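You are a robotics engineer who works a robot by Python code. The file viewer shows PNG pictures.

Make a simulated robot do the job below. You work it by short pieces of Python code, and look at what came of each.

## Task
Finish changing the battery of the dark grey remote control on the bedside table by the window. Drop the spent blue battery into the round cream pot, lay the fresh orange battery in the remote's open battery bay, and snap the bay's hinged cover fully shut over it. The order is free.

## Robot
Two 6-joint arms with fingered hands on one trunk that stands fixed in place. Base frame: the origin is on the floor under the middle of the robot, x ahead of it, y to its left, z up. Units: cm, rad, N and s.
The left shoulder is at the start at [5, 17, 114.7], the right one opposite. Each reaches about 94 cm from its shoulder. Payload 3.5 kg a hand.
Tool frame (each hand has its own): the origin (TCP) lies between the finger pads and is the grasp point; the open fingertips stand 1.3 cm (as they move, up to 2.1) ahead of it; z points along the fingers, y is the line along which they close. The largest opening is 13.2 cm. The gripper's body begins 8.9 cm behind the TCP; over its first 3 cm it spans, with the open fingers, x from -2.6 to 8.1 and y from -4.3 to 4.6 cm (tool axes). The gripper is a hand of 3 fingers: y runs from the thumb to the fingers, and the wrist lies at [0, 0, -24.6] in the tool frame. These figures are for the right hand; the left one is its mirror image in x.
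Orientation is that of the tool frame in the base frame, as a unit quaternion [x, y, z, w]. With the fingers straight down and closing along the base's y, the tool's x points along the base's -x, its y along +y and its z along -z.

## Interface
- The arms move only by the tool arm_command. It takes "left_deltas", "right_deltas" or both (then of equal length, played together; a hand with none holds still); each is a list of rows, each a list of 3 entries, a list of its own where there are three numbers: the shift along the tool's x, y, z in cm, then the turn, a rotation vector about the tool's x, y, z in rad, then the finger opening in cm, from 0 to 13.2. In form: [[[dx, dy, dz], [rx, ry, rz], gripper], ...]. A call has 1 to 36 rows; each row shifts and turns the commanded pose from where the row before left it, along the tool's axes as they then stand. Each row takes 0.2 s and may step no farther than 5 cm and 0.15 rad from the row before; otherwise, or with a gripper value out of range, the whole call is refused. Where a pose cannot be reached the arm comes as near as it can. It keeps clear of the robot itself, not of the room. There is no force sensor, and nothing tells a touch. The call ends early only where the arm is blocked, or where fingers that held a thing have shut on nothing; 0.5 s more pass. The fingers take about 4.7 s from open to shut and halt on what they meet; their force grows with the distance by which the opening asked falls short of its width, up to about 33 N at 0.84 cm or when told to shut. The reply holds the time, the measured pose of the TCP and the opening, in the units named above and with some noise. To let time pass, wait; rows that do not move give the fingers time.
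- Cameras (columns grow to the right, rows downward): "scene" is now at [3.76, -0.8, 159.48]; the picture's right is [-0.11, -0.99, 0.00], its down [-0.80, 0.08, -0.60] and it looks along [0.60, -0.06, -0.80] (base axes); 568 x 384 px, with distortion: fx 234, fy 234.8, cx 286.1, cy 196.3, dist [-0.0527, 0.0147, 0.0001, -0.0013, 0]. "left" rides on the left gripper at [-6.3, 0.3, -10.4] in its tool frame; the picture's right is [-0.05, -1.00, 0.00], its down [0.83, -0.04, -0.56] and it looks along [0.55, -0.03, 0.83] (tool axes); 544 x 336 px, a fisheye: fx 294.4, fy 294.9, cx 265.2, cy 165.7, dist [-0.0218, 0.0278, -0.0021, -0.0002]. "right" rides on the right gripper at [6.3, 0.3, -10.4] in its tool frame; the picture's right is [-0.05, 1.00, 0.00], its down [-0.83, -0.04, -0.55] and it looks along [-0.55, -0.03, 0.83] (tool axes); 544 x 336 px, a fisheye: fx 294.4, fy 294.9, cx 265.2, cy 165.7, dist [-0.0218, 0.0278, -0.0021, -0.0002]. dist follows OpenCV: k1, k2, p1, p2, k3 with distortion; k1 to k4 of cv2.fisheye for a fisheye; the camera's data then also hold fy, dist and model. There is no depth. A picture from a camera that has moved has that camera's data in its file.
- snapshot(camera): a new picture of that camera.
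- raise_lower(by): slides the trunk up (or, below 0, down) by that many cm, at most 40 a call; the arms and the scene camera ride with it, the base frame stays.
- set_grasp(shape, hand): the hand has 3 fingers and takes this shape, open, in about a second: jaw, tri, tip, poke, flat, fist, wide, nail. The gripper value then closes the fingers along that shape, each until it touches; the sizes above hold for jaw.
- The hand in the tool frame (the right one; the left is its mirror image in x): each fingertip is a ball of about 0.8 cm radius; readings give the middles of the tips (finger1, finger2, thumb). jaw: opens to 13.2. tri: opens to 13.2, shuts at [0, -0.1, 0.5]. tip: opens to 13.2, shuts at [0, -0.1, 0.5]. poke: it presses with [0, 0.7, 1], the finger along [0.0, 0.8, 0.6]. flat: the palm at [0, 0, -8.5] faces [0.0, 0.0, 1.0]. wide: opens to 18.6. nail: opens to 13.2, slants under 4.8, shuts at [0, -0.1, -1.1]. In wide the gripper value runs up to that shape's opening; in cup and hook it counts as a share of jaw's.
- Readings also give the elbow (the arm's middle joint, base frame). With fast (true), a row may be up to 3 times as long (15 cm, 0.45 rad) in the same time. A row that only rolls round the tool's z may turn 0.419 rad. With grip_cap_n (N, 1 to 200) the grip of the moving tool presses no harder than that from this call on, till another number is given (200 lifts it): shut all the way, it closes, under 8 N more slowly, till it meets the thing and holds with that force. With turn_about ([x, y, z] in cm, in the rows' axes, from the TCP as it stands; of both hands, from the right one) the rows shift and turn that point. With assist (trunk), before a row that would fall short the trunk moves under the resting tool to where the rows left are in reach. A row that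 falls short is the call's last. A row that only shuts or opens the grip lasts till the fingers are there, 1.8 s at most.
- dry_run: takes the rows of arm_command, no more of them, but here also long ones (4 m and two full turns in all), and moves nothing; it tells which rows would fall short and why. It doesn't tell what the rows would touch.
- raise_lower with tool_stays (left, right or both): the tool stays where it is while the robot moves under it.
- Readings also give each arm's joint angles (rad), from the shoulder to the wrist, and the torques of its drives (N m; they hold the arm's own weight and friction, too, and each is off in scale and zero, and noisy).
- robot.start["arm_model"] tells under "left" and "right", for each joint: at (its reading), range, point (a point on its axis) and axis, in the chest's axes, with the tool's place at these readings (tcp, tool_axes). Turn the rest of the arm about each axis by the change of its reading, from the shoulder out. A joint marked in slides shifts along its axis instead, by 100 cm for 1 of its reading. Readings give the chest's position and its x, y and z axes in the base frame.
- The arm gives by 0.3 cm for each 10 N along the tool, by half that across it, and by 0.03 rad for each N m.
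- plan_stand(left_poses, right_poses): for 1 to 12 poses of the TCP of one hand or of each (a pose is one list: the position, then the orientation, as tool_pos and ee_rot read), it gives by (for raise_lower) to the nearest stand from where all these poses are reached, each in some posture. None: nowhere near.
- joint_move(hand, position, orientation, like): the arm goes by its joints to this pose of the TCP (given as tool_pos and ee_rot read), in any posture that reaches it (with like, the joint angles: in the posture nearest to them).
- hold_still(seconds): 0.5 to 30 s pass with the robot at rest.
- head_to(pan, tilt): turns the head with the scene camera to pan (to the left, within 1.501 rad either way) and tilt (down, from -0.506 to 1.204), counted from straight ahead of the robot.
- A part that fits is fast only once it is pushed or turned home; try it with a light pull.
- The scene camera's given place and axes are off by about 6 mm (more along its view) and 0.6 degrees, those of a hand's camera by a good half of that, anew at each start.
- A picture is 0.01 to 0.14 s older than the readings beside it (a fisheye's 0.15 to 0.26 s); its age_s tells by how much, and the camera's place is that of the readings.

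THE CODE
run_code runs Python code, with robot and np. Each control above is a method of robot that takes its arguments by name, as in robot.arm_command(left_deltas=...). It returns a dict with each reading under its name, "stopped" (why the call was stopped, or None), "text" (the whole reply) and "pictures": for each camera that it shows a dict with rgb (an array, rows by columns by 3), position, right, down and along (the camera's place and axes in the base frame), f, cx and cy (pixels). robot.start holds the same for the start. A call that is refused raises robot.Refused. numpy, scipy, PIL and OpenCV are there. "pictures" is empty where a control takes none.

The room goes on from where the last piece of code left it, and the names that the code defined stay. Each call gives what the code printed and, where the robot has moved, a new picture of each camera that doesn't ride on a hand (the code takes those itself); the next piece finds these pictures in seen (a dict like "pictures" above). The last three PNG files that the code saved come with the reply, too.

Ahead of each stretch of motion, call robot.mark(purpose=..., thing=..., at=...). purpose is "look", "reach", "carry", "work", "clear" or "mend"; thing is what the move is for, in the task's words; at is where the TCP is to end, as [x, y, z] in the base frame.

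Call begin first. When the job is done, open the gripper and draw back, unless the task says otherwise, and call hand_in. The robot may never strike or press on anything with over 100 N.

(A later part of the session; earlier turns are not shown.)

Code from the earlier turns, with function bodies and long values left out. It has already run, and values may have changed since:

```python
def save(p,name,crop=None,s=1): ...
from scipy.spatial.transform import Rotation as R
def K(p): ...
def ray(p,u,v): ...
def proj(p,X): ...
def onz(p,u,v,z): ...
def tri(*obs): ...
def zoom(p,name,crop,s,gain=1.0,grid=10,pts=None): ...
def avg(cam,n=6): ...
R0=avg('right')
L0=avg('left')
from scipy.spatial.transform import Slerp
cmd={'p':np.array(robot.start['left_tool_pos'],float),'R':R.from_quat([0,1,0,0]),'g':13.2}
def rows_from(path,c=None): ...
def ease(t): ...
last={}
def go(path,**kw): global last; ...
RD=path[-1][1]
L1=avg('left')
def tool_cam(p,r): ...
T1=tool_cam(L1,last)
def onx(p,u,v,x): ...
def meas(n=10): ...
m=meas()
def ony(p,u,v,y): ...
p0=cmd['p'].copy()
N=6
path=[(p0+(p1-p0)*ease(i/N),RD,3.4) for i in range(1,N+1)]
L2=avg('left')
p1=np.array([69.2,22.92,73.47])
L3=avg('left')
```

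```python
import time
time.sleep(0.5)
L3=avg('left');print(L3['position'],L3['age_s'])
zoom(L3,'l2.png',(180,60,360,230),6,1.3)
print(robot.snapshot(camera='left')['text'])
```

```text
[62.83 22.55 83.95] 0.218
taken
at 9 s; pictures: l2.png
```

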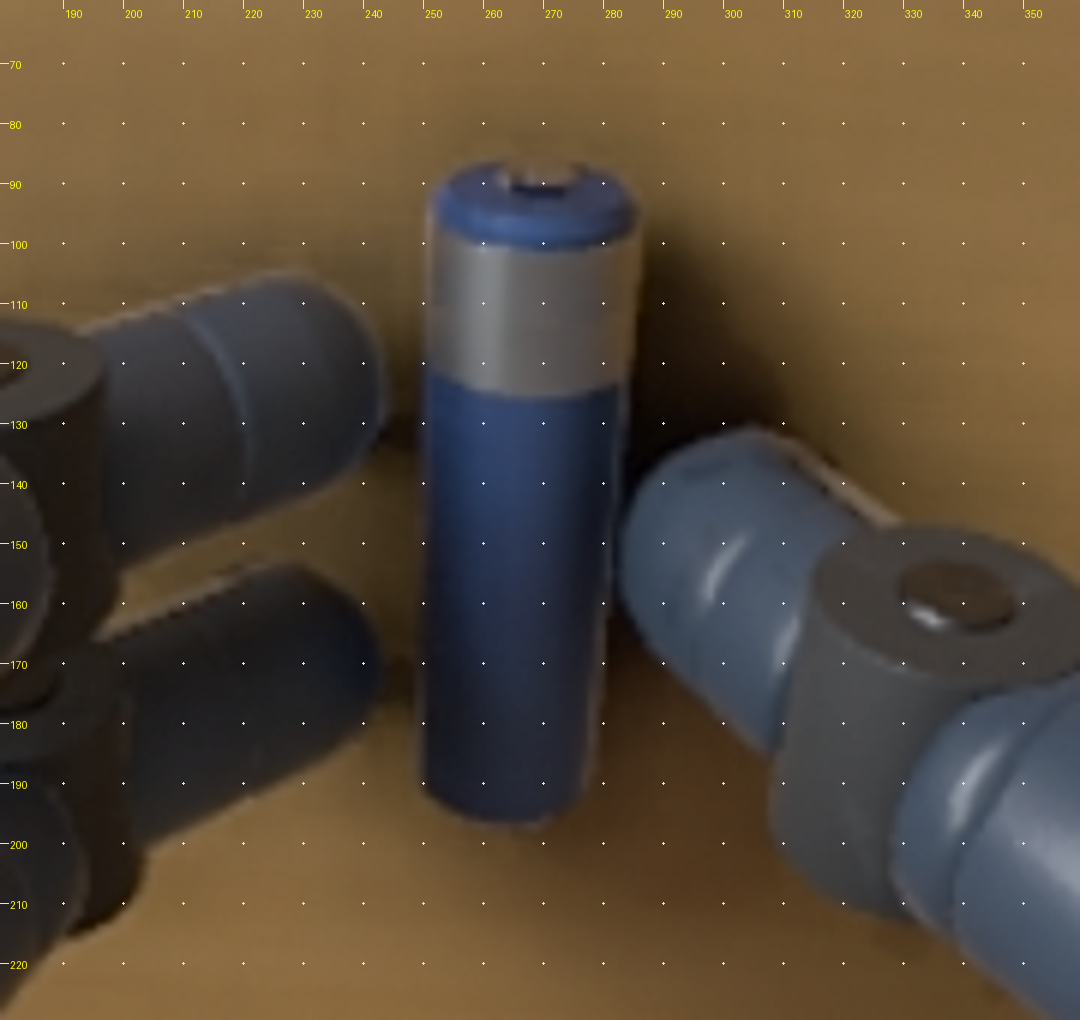

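```python
cmd['p']=np.array([69.17,22.96,73.56])
r=go([(cmd['p'].copy(),RD,0.0)],grip_cap_n=9)
L3=avg('left');print(L3['position'],L3['age_s'])
zoom(L3,'l2.png',(180,60,360,230),6,1.3)
```

```text
stopped None t 9.7
cmd [69.17 22.96 73.56] meas [69.1, 23.07, 73.63] rot err [ 0.004 -0.002 -0.002]
gap 1.05 tips [[-1.15, 1.32, 0.52], [1.2, 1.29, 0.44], [0.01, -1.22, 0.35]]
q [0.091, 1.321, 0.0, 0.244, -0.003, -1.321, -1.662] tau [-0.3, 15.99, -1.49, -6.09, -0.01, 0.12, -0.02] chest [0.06, 0.08, 114.64]
[62.83 22.56 83.93] 0.205
at 10 s; pictures: scene, l2.png
```

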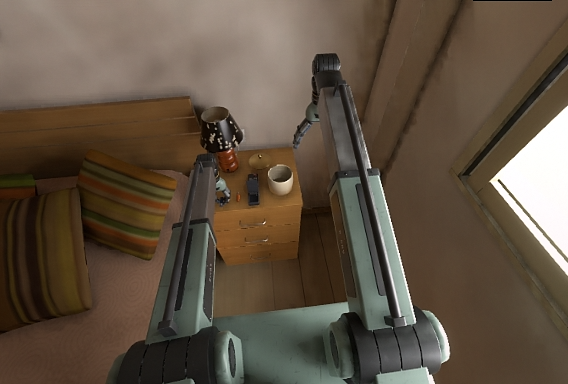

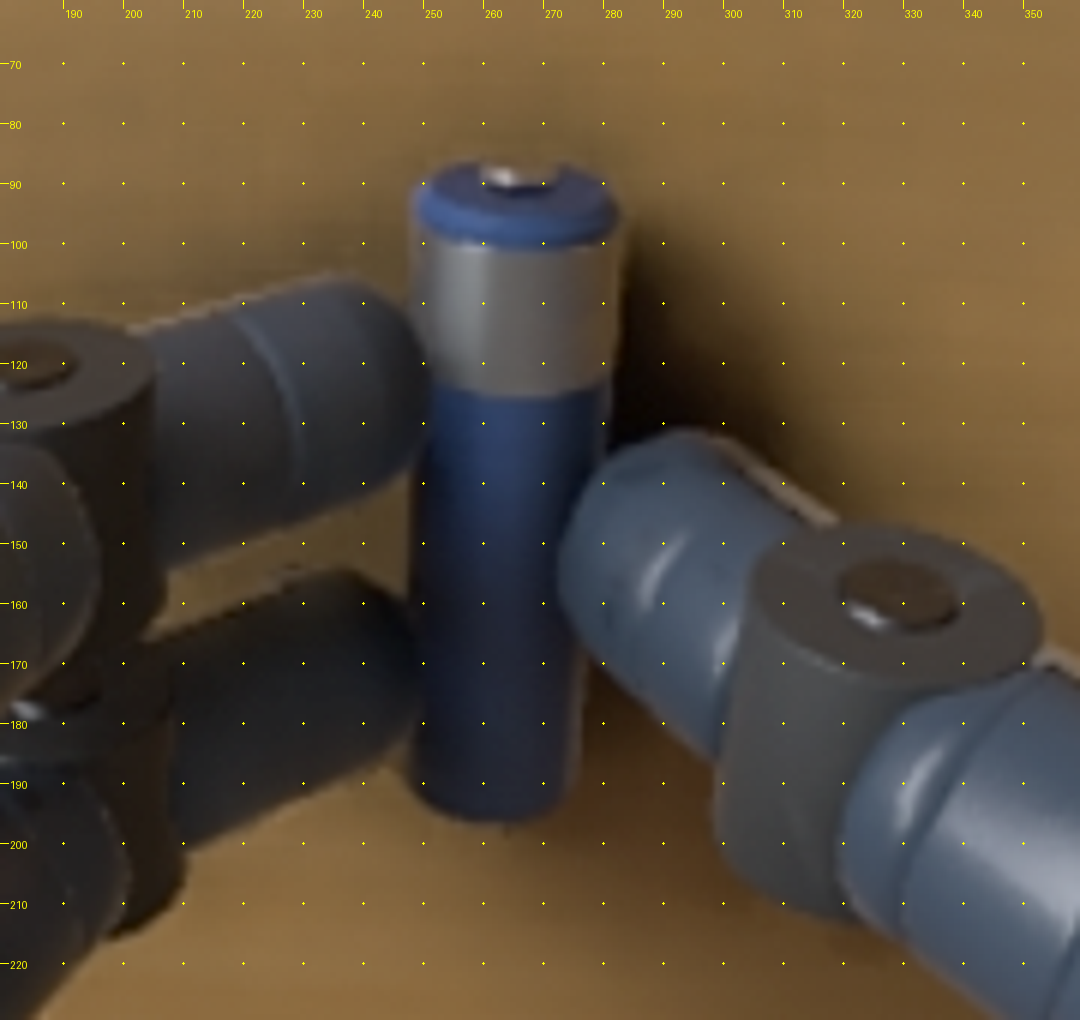

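```python
cmd['p']=np.array([69.13,23.02,73.6])
p0=cmd['p'].copy()
robot.mark(purpose='carry',thing='spent blue battery',at=[74.6,-5.3,84.0])
r=go([(p0+[0,0,dz],RD,0.0) for dz in [0.6,1.4,2.2,3.2,4.2]])
L4=avg('left',1);print(L4['position'],L4['age_s'])
save(L4,'l.png',None,2)
zoom(L4,'l2.png',(180,60,360,230),6,1.3)
zoom(R0,'r.png',(300,55,410,165),9,1.0)
```

```text
stopped None t 11.1
cmd [69.13 23.02 77.8 ] meas [69.18, 22.98, 77.7] rot err [ 0.004 -0.002 -0.002]
gap 1.05 tips [[-1.15, 1.32, 0.52], [1.2, 1.29, 0.44], [0.01, -1.22, 0.35]]
q [0.093, 1.382, 0.0, 0.236, -0.003, -1.382, -1.662] tau [-0.15, 16.72, -1.37, -4.95, 0.01, -0.01, -0.06] chest [0.07, 0.08, 114.64]
[62.78 22.7  88.11] 0.205
at 11 s; pictures: scene, l.png, l2.png, r.png
```

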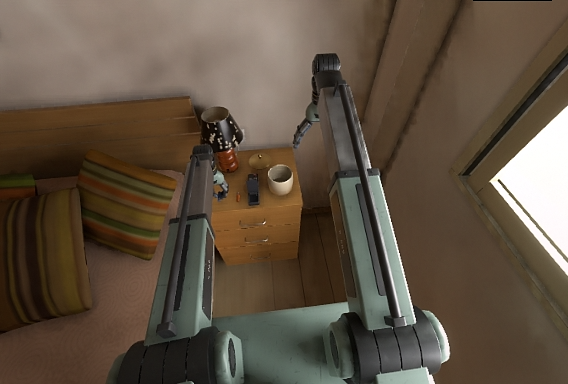

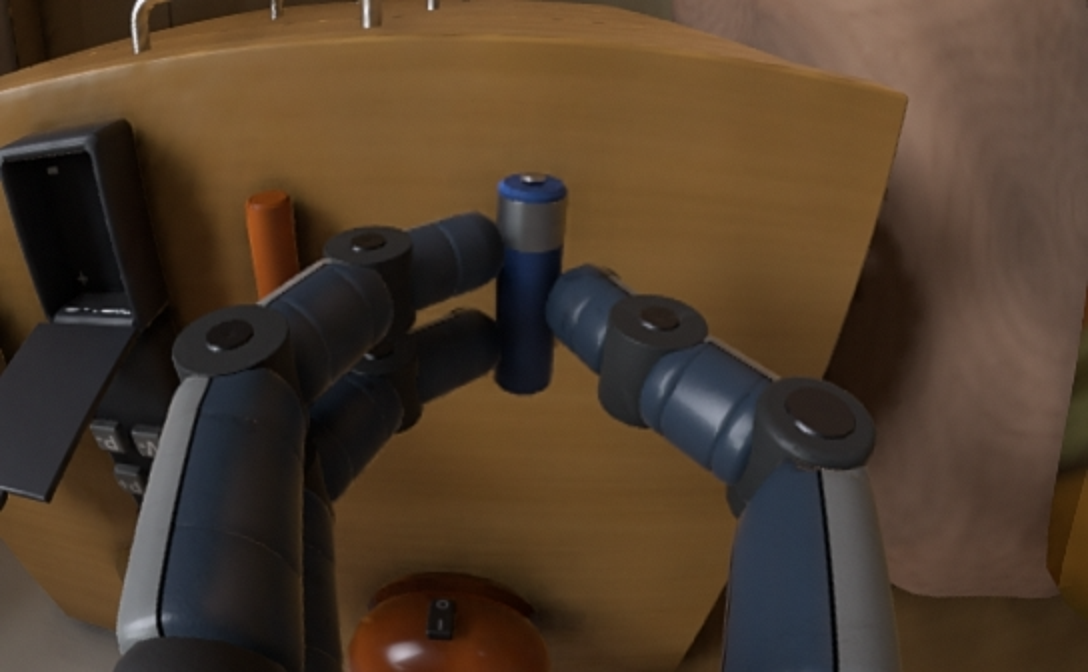

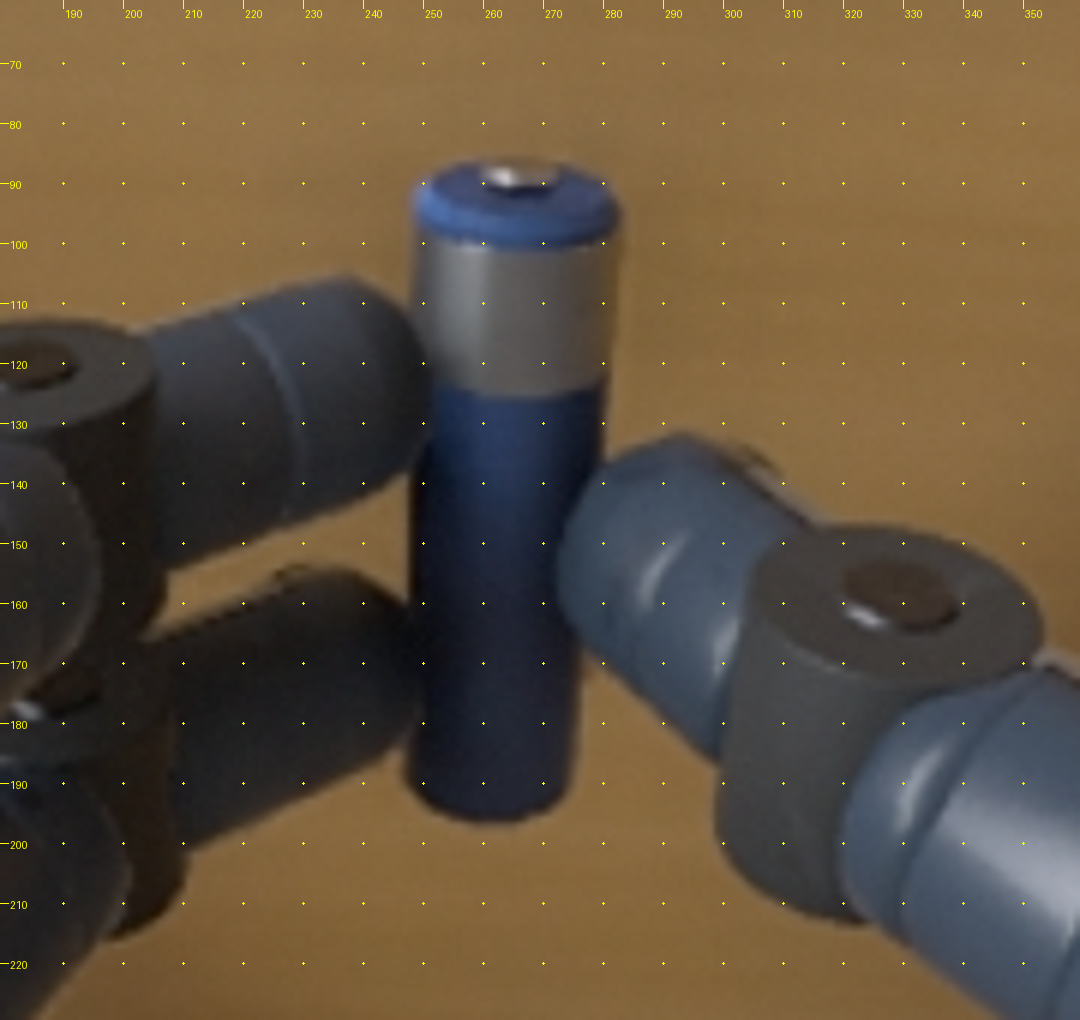

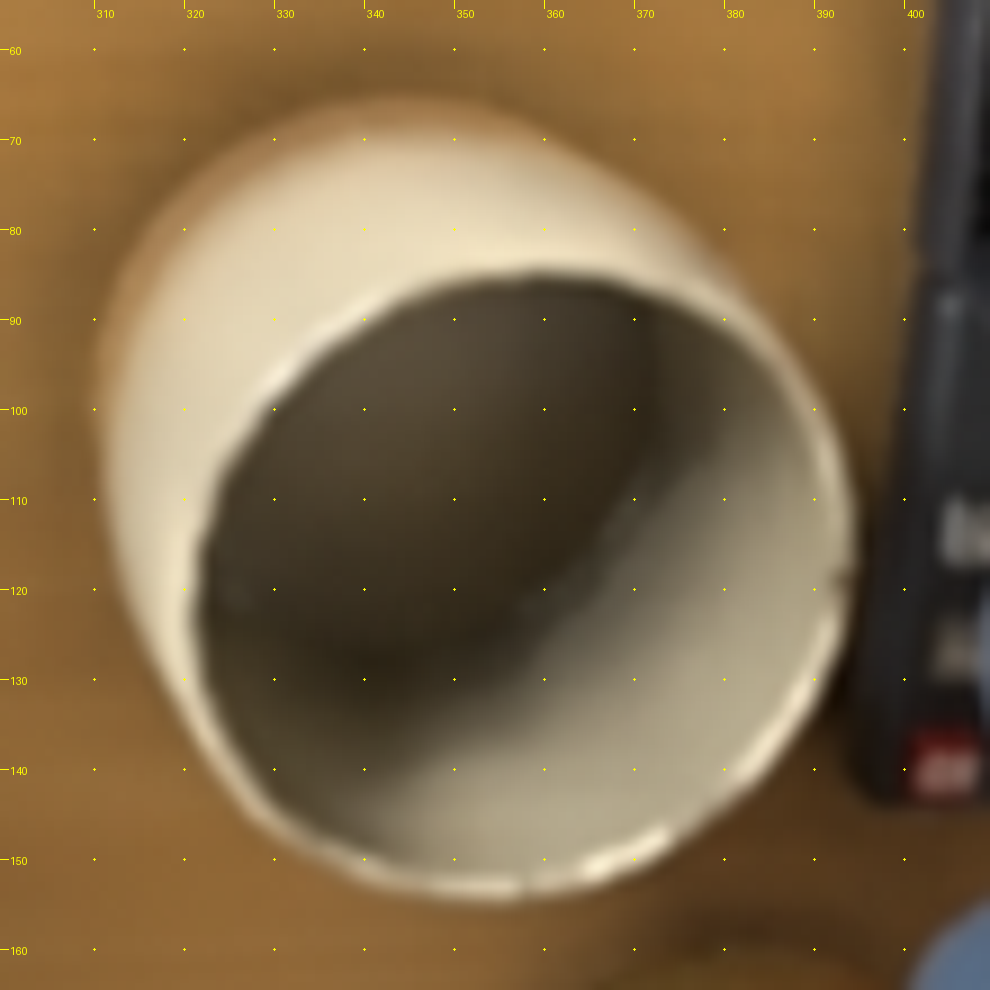

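```python
rim=[(321,122),(325,106),(335,93.5),(348,86),(360,84.5),(373,87.5),(386,97),(392,112),(390.5,127),(381,141.5),(366,151),(353,153),(338,150),(326,141)]
for z in [82,82.5,83]:
    P=np.array([onz(R0,u,v,z) for u,v in rim]);A=np.c_[2*P[:,:2],np.ones(len(P))];s=np.linalg.lstsq(A,(P[:,:2]**2).sum(1),rcond=None)[0]
    print(z,s[:2],np.sqrt(s[2]+s[0]**2+s[1]**2))
def bez(P,t):
    P=[np.array(p,float) for p in P]
    while len(P)>1: P=[a+(b-a)*t for a,b in zip(P,P[1:])]
    return P[0]
def curve(P,R0_,R1_,g0,g1,N,e=ease):
    ts=np.linspace(0,1,400);pts=np.array([bez(P,t) for t in ts]);s=np.r_[0,np.cumsum(np.linalg.norm(np.diff(pts,axis=0),axis=1))];s/=s[-1]
    sl=Slerp([0,1],R.concatenate([R0_,R1_]));out=[]
    for i in range(1,N+1):
        u=min(1,e(i/N));out.append((bez(P,np.interp(u,s,ts)),sl(u),g0+(g1-g0)*i/N))
    return out
Rpot=R.from_rotvec([-0.13,-0.21,0])*RD
print(Rpot.apply([0,0,-24.6]))
ppot=np.array([74.3,-5.0,84.0])
path=curve([cmd['p'],[69.3,22,91],[72.5,-3.5,92],ppot],RD,Rpot,0,0,18)
for p in path: print(p[0].round(1))
d=robot.dry_run(left_deltas=rows_from(path));print(d['text'])
if 'every row is in reach' in d['text']:
    robot.mark(purpose='carry',thing='spent blue battery',at=[float(x) for x in ppot])
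    r=go(path)
    L5=avg('left',1);R5=avg('right',1)
    save(L5,'l.png',None,2);save(R5,'r.png',None,2)
```

```text
82 [75.30614905 -5.25710137] 5.271877994237182
82.5 [75.06818711 -5.42185748] 5.198412581831081
83 [74.83022517 -5.5866136 ] 5.124947169425644
[-5.11363896  3.16558602 23.85350628]
[69.1 23.  78.1]
[69.2 22.9 79. ]
[69.2 22.5 80.4]
[69.3 21.7 82.1]
[69.5 20.3 83.8]
[69.8 18.4 85.5]
[70.1 16.1 86.9]
[70.5 13.4 87.9]
[70.9 10.5 88.6]
[71.4  7.6 89. ]
[71.8  4.8 89.1]
[72.3  2.1 88.8]
[72.8 -0.3 88.2]
[73.3 -2.3 87.3]
[73.7 -3.8 86.2]
[74.  -4.6 85.1]
[74.2 -4.9 84.3]
[74.3 -5.  84. ]
every row is in reach
left fingertips at the last pose, as now bent (base frame): [[73.2, -6.5, 83.3], [75.6, -6.4, 83.8], [74.4, -4.0, 83.3]]
stopped None t 15.2
cmd [74.3 -5.  84. ] meas [74.32, -5.12, 83.79] rot err [ 0.004  0.001 -0.006]
gap 1.05 tips [[-1.15, 1.32, 0.52], [1.2, 1.29, 0.44], [0.01, -1.22, 0.35]]
q [-0.29, 1.47, 0.0, 0.253, 0.065, -1.232, -1.293] tau [-0.37, 16.6, -1.35, -2.79, 0.08, 0.46, -0.02] chest [0.07, 0.04, 114.64]
at 15 s; pictures: scene, l.png, r.png
```

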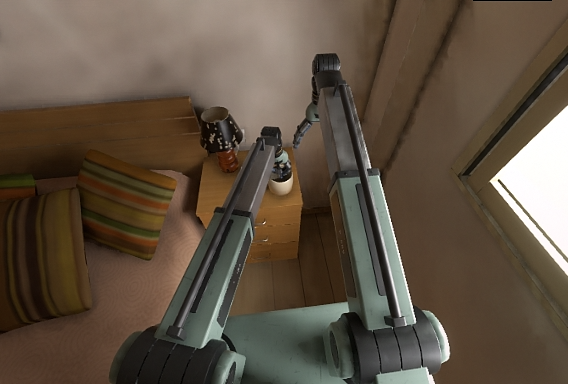

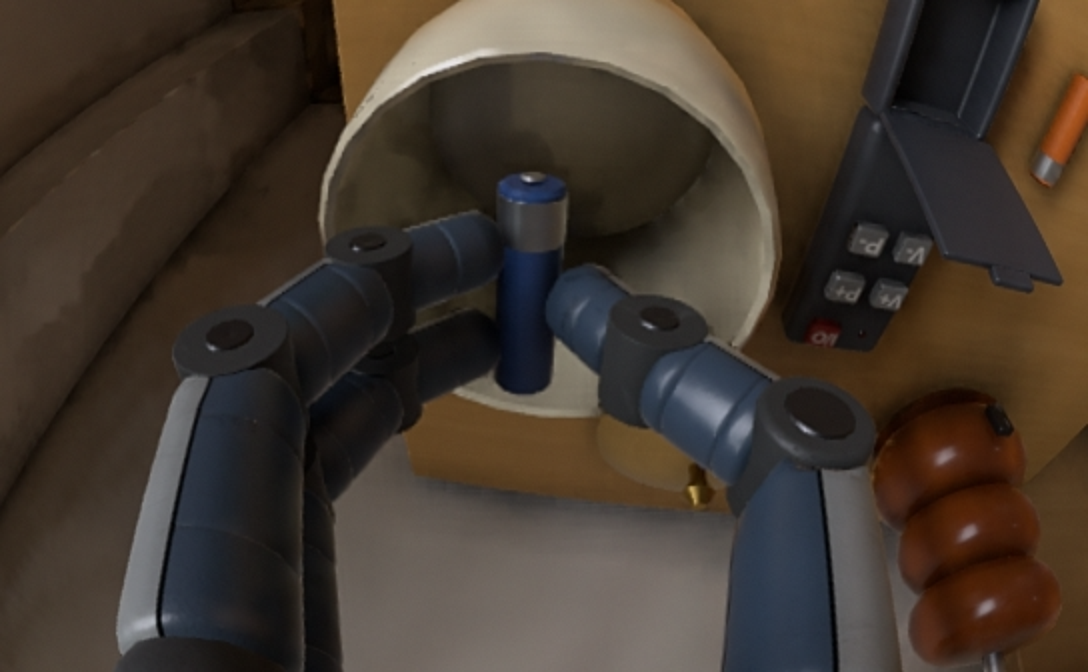

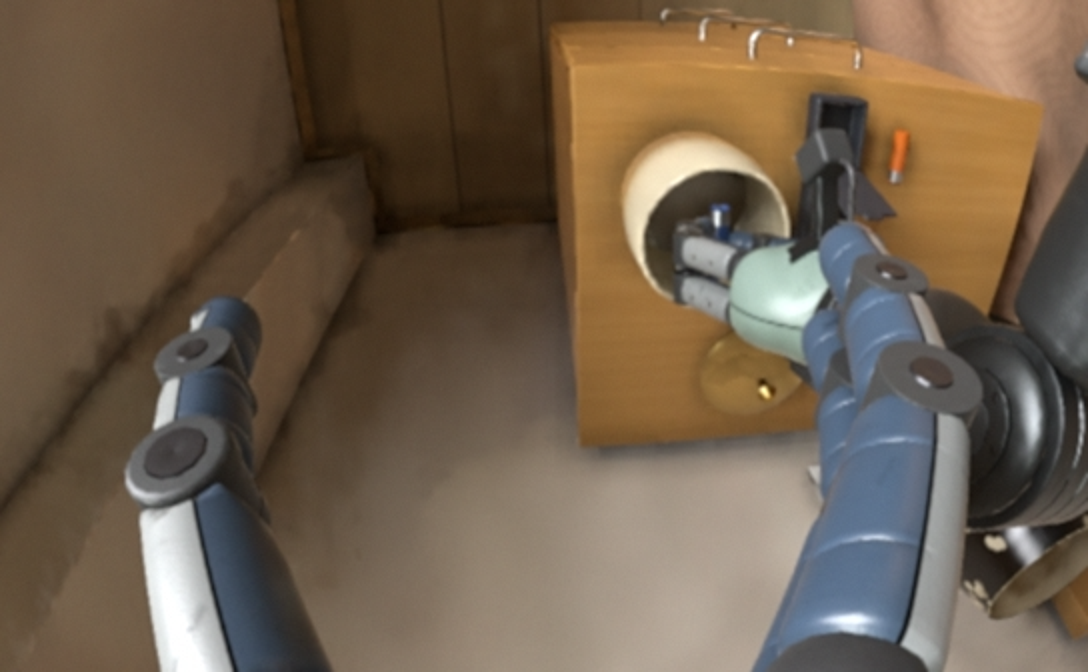

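```python
rim5=np.array([(326,240),(331,170),(355,128),(400,90),(470,62),(540,54),(610,63),(680,97),(735,152),(765,215),(766,290),(738,340),(580,410),(500,404)])/2
for z in [82,82.5,83,83.5]:
    P=np.array([onz(L5,u,v,z) for u,v in rim5]);A=np.c_[2*P[:,:2],np.ones(len(P))];s=np.linalg.lstsq(A,(P[:,:2]**2).sum(1),rcond=None)[0]
    print(z,s[:2],np.sqrt(s[2]+s[0]**2+s[1]**2))
zoom(L5,'l2.png',(385,0,544,185),6,1.7)
zoom(L4,'l.png',(0,45,160,260),5,1.8)
```

```text
82 [74.98481954 -5.25611591] 5.413818391101119
82.5 [74.56614202 -5.21482439] 5.161543535971392
83 [74.1474645  -5.17353288] 4.9092686808410955
83.5 [73.72878698 -5.13224136] 4.656993825709931
at 15 s; pictures: l2.png, l.png
```

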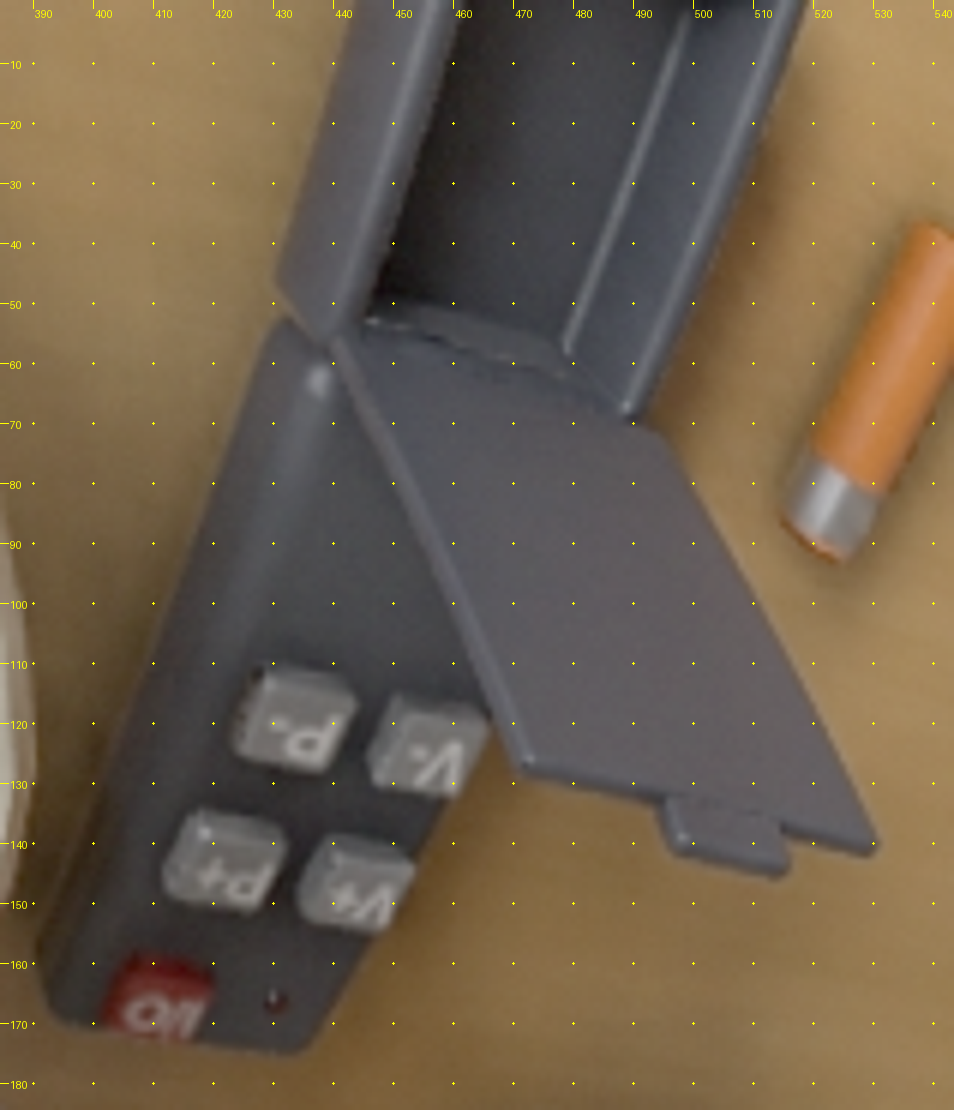

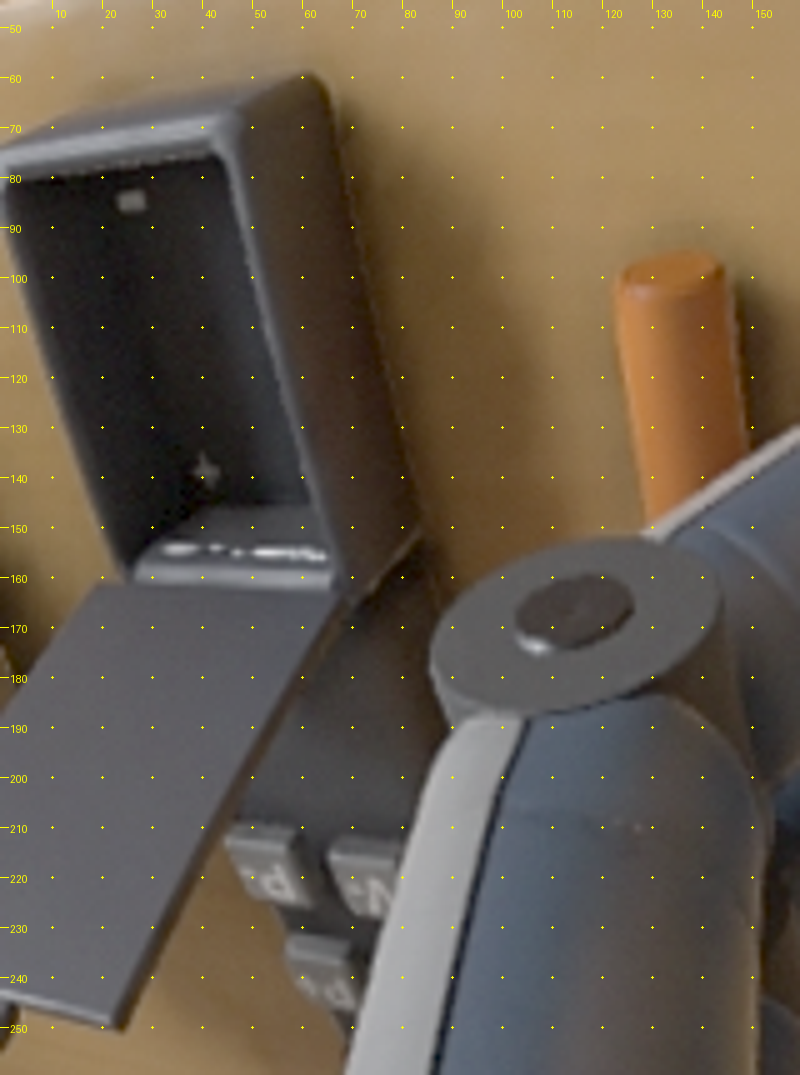

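```python
print('cover top left',tri((L1,45,223),(L4,23.5,249.5),(L5,530.5,141)))
print('cover hinge left',tri((L1,85,146),(L4,68,163),(L5,494,72)))
print('cover hinge right',tri((L1,37.5,145.5),(L4,18.5,161.5),(L5,441,56)))
print('tab left',tri((L1,21,228),(L5,515.5,145)),'tab right',tri((L1,3.5,224),(L5,497.5,141.5)))
print('bay far left inner top',tri((L1,84,143),(L4,66.5,160),(L5,488.5,68)))
print('bay far right inner top',tri((L1,44.5,143),(L4,26.5,158.5),(L5,445,52)))
print('orange near end',tri((L1,150.3,86.5),(L4,133.8,99.3),(L5,542.5,40)))
print('orange z',onz(L1,150.3,86.5,72.85),onz(L4,133.8,99.3,72.85),onz(L5,521,88,72.85),onz(L4,139,135,72.85))
print('plus',tri((L1,58.6,125),(L4,40.6,138.5),(L2,8,171)),'minus',tri((L1,46.3,73.5),(L4,26,84.7),(L0,422.5,14)))
pin=np.array([74.7,-5.3,82.2])
robot.mark(purpose='carry',thing='spent blue battery',at=[float(x) for x in pin])
path=curve([cmd['p'],pin],Rpot,Rpot,0,0,3)+[(pin,Rpot,2.4)]
r=go(path)
L6=avg('left',1);R6=avg('right',1)
save(L6,'l.png',None,2)
```

```text
cover top left (array([73.4 , 10.43, 80.87]), [0.04, 0.15, 0.18])
cover hinge left (array([72.18, 10.28, 74.43]), [0.01, 0.11, 0.13])
cover hinge right (array([72.2 ,  5.42, 74.48]), [0.08, 0.15, 0.15])
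tab left (array([73.51,  8.72, 81.4 ]), [0.09, 0.09]) tab right (array([73.46,  7.13, 81.47]), [0.05, 0.05])
bay far left inner top (array([72.16,  9.93, 74.05]), [0.03, 0.14, 0.15])
bay far right inner top (array([72.13,  5.91, 74.04]), [0.11, 0.21, 0.3])
orange near end (array([68.64, 15.22, 72.57]), [0.03, 0.1, 0.12])
orange z [68.5717917  15.36067803 72.85      ] [68.6416152  15.33795716 72.85      ] [73.12086973 15.05322009 72.85      ] [71.02169224 15.32035463 72.85      ]
plus (array([71.23,  7.1 , 73.07]), [0.03, 0.05, 0.02]) minus (array([67.11,  7.19, 73.15]), [0.04, 0.02, 0.04])
stopped None t 16.7
cmd [74.7 -5.3 82.2] meas [74.87, -5.49, 82.16] rot err [ 0.004  0.001 -0.004]
gap 2.39 tips [[-1.16, 1.88, 0.53], [1.18, 2.05, 0.51], [-0.05, -2.07, 0.45]]
q [-0.291, 1.443, 0.0, 0.26, 0.065, -1.206, -1.293] tau [-0.07, 17.05, -1.42, -3.49, 0.08, 0.34, -0.04] chest [0.07, 0.04, 114.64]
at 17 s; pictures: scene, l.png
```

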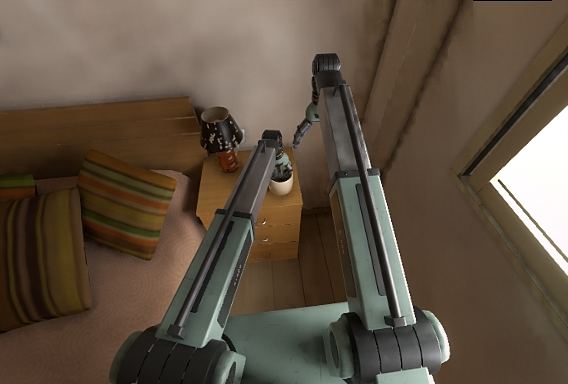

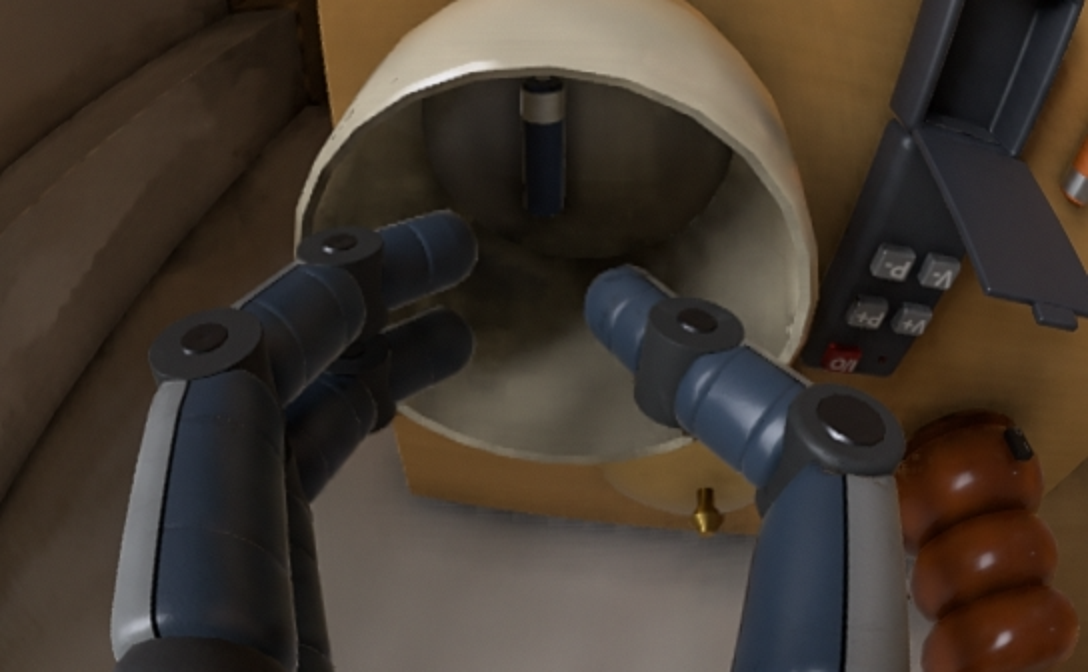

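```python
Ror=R.from_rotvec([-0.08,-0.06,0])*RD
pa=np.array([70.2,15.6,78.5])
path=curve([cmd['p'],[73,-4.8,92.5],[69.3,17.5,92],pa],Rpot,Ror,2.4,2.4,18)
for p in path: print(p[0].round(1))
d=robot.dry_run(left_deltas=rows_from(path));print(d['text'])
if 'every row is in reach' in d['text']:
    robot.mark(purpose='reach',thing='fresh orange battery',at=[float(x) for x in pa])
    r=go(path)
    L7=avg('left',4);R7=avg('right',4)
    save(L7,'l.png',None,2);zoom(R7,'r.png',(300,20,544,170),5,1.4);zoom(L7,'l2.png',(70,30,320,240),5,1.7)
```

```text
[74.7 -5.3 82.5]
[74.5 -5.2 83.3]
[74.3 -4.8 84.4]
[73.9 -4.  85.8]
[73.4 -2.6 87.2]
[72.9 -0.7 88.3]
[72.4  1.5 89. ]
[71.9  4.  89.3]
[71.4  6.6 89.2]
[70.9  9.1 88.6]
[70.5 11.4 87.6]
[70.3 13.3 86.1]
[70.1 14.7 84.3]
[70.1 15.4 82.5]
[70.1 15.7 80.8]
[70.1 15.7 79.6]
[70.2 15.6 78.8]
[70.2 15.6 78.5]
every row is in reach
left fingertips at the last pose, as now bent (base frame): [[69.0, 13.4, 78.0], [71.4, 13.4, 78.1], [70.2, 17.5, 77.8]]
stopped None t 20.7
cmd [70.2 15.6 78.5] meas [70.16, 15.48, 78.47] rot err [-0.     0.002  0.   ]
gap 2.45 tips [[-1.22, 1.95, 0.57], [1.18, 2.05, 0.51], [-0.05, -2.07, 0.45]]
q [0.005, 1.389, 0.0, 0.227, 0.08, -1.328, -1.592] tau [-0.13, 15.41, -1.21, -4.22, 0.03, 0.25, -0.08] chest [0.06, 0.07, 114.64]
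at 21 s; pictures: scene, l.png, r.png, l2.png
```

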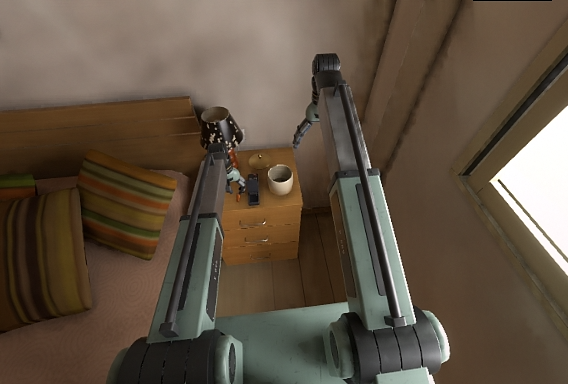

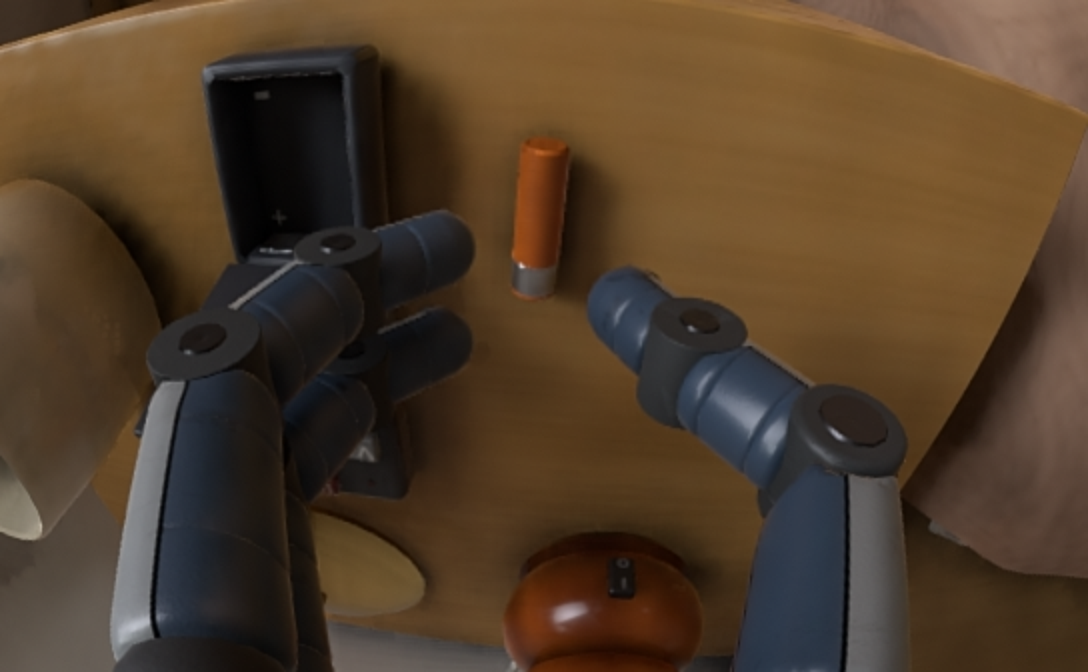

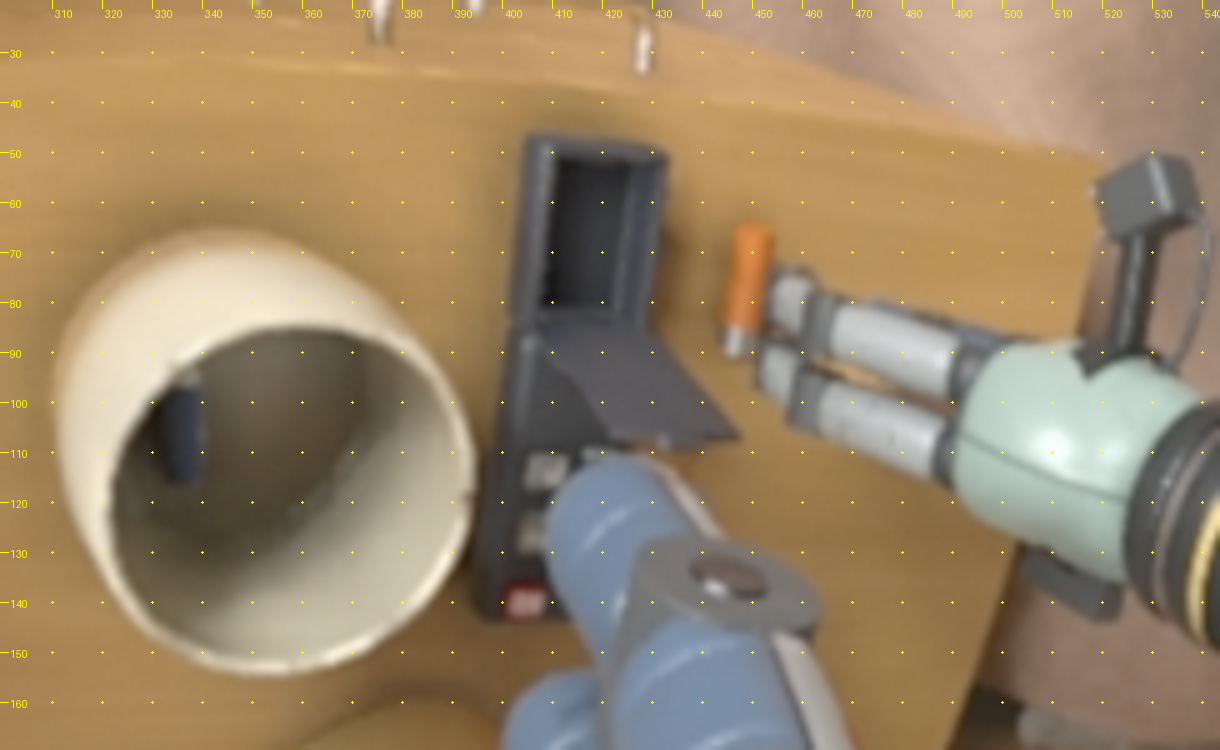

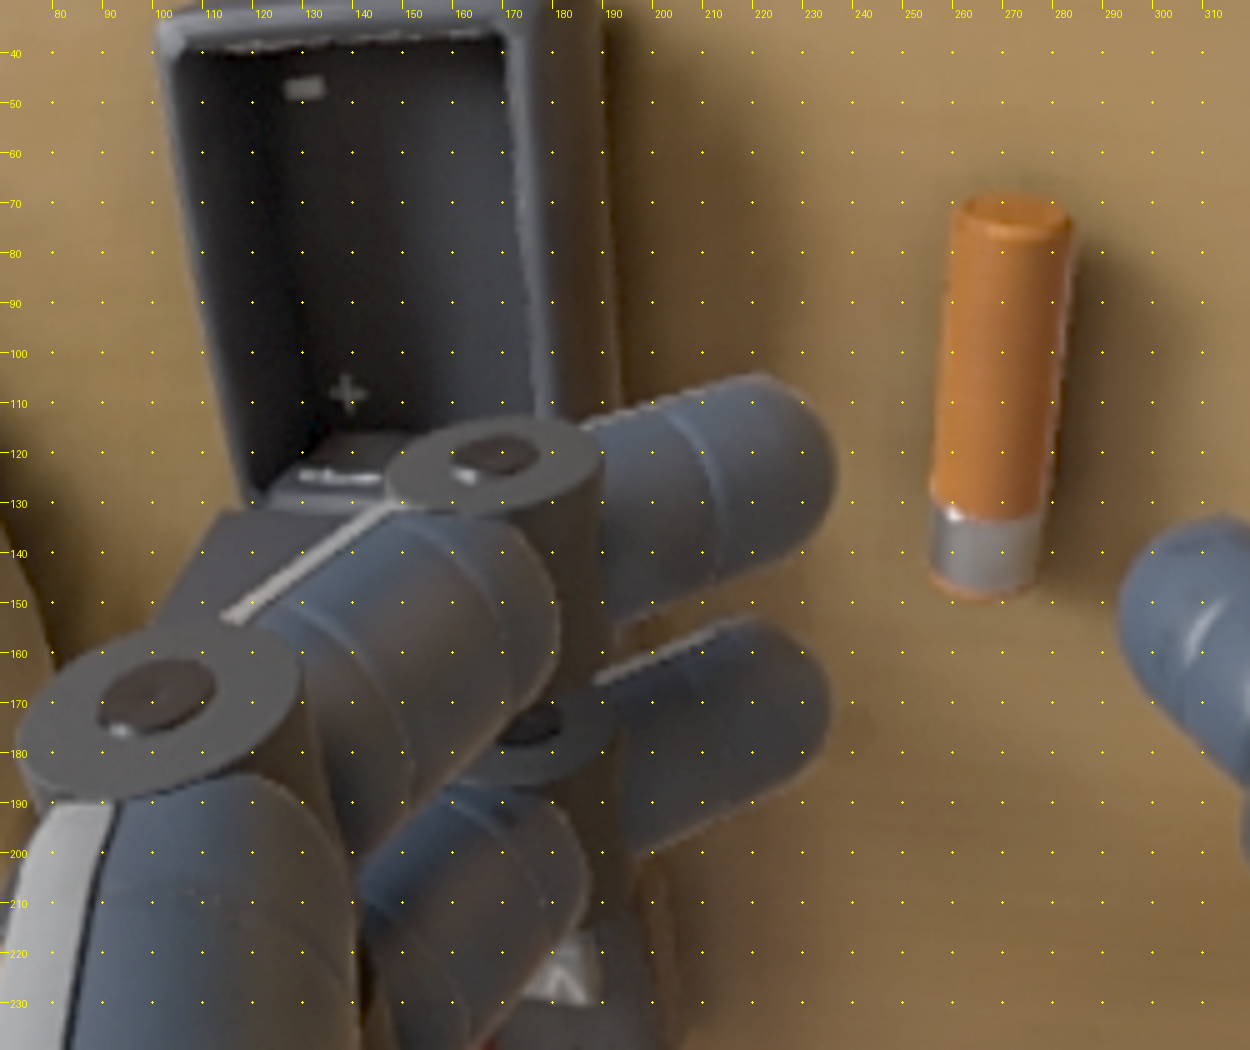

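```python
for z in [72.55,72.85]:
    a=onz(L7,272.2,72.5,z);b=onz(L7,265.8,144,z);print(z,a,b,(a+b)/2,np.linalg.norm(a-b))
    a=onz(L1,272.3,57.5,z);b=onz(L1,268,129.5,z);print('  blue',(a+b)/2,np.linalg.norm(a-b))
print('plus',tri((L1,58.6,125),(L4,40.6,138.5),(L7,139,108)),'minus',tri((L1,46.3,73.5),(L4,26,84.7),(L7,130.5,47)))
print('near left inner',tri((L1,67,63.5),(L4,44,75.5),(L7,170,36.5)),'near right inner',tri((L1,24,70),(L7,105,40.5)))
for nm,uv in dict(nl=(170,36.5),nr=(105,40.5),fr=(121,129),ml=(176.5,110),nlo=(175,29),nro=(101,33)).items(): print(nm,onz(L7,*uv,74.3).round(2))
print(tool_cam(L7,last)['position'])
```

```text
72.55 [68.65048684 15.26144866 72.55      ] [73.44126879 15.14831064 72.55      ] [71.04587781 15.20487965 72.55      ] 4.792117685588343
  blue [69.12549104 23.0294696  72.55      ] 4.869100321013796
72.85 [68.54748963 15.27286413 72.85      ] [73.24690257 15.16188387 72.85      ] [70.8971961 15.217374  72.85     ] 4.700723196988428
  blue [69.0171016  23.01780822 72.85      ] 4.785534526030716
plus (array([71.29,  6.9 , 72.87]), [0.05, 0.07, 0.08]) minus (array([67.14,  6.96, 72.93]), [0.04, 0.04, 0.02])
near left inner (array([66.32, 10.11, 74.27]), [0.05, 0.05, 0.01]) near right inner (array([66.31,  6.13, 74.29]), [0.01, 0.01])
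nl [66.31 10.11 74.3 ]
nr [66.31  6.14 74.3 ]
fr [71.98  6.12 74.3 ]
ml [70.51 10.13 74.3 ]
nlo [65.92 10.4  74.3 ]
nro [65.86  5.93 74.3 ]
[ -6.28851408   0.42191732 -10.21788513]
at 21 s; pictures: none, as the robot has not moved
```

```python
Rg=R.from_rotvec([0,0,-0.02])*Ror
pg=np.array([70.55,15.33,73.65])
path=curve([cmd['p'],[70.3,15.45,75.5],pg],Ror,Rg,2.4,2.4,6)
robot.mark(purpose='reach',thing='fresh orange battery',at=[float(x) for x in pg])
r=go(path)
L8=avg('left',2);R8=avg('right',2);print(L8['position'])
save(L8,'l.png',None,2);zoom(R8,'r.png',(380,20,544,160),7,1.4);zoom(L8,'l2.png',(180,60,360,230),6,1.3)
```

```text
stopped None t 22.5
cmd [70.55 15.33 73.65] meas [70.55, 15.27, 73.54] rot err [ 0.003 -0.003 -0.002]
gap 2.45 tips [[-1.22, 1.95, 0.57], [1.18, 2.05, 0.51], [-0.05, -2.07, 0.45]]
q [0.002, 1.319, 0.0, 0.241, 0.082, -1.26, -1.611] tau [-0.13, 14.23, -1.39, -6.52, -0.01, 0.04, -0.03] chest [0.05, 0.07, 114.64]
[63.62 15.71 83.65]
at 22 s; pictures: scene, l.png, r.png, l2.png
```

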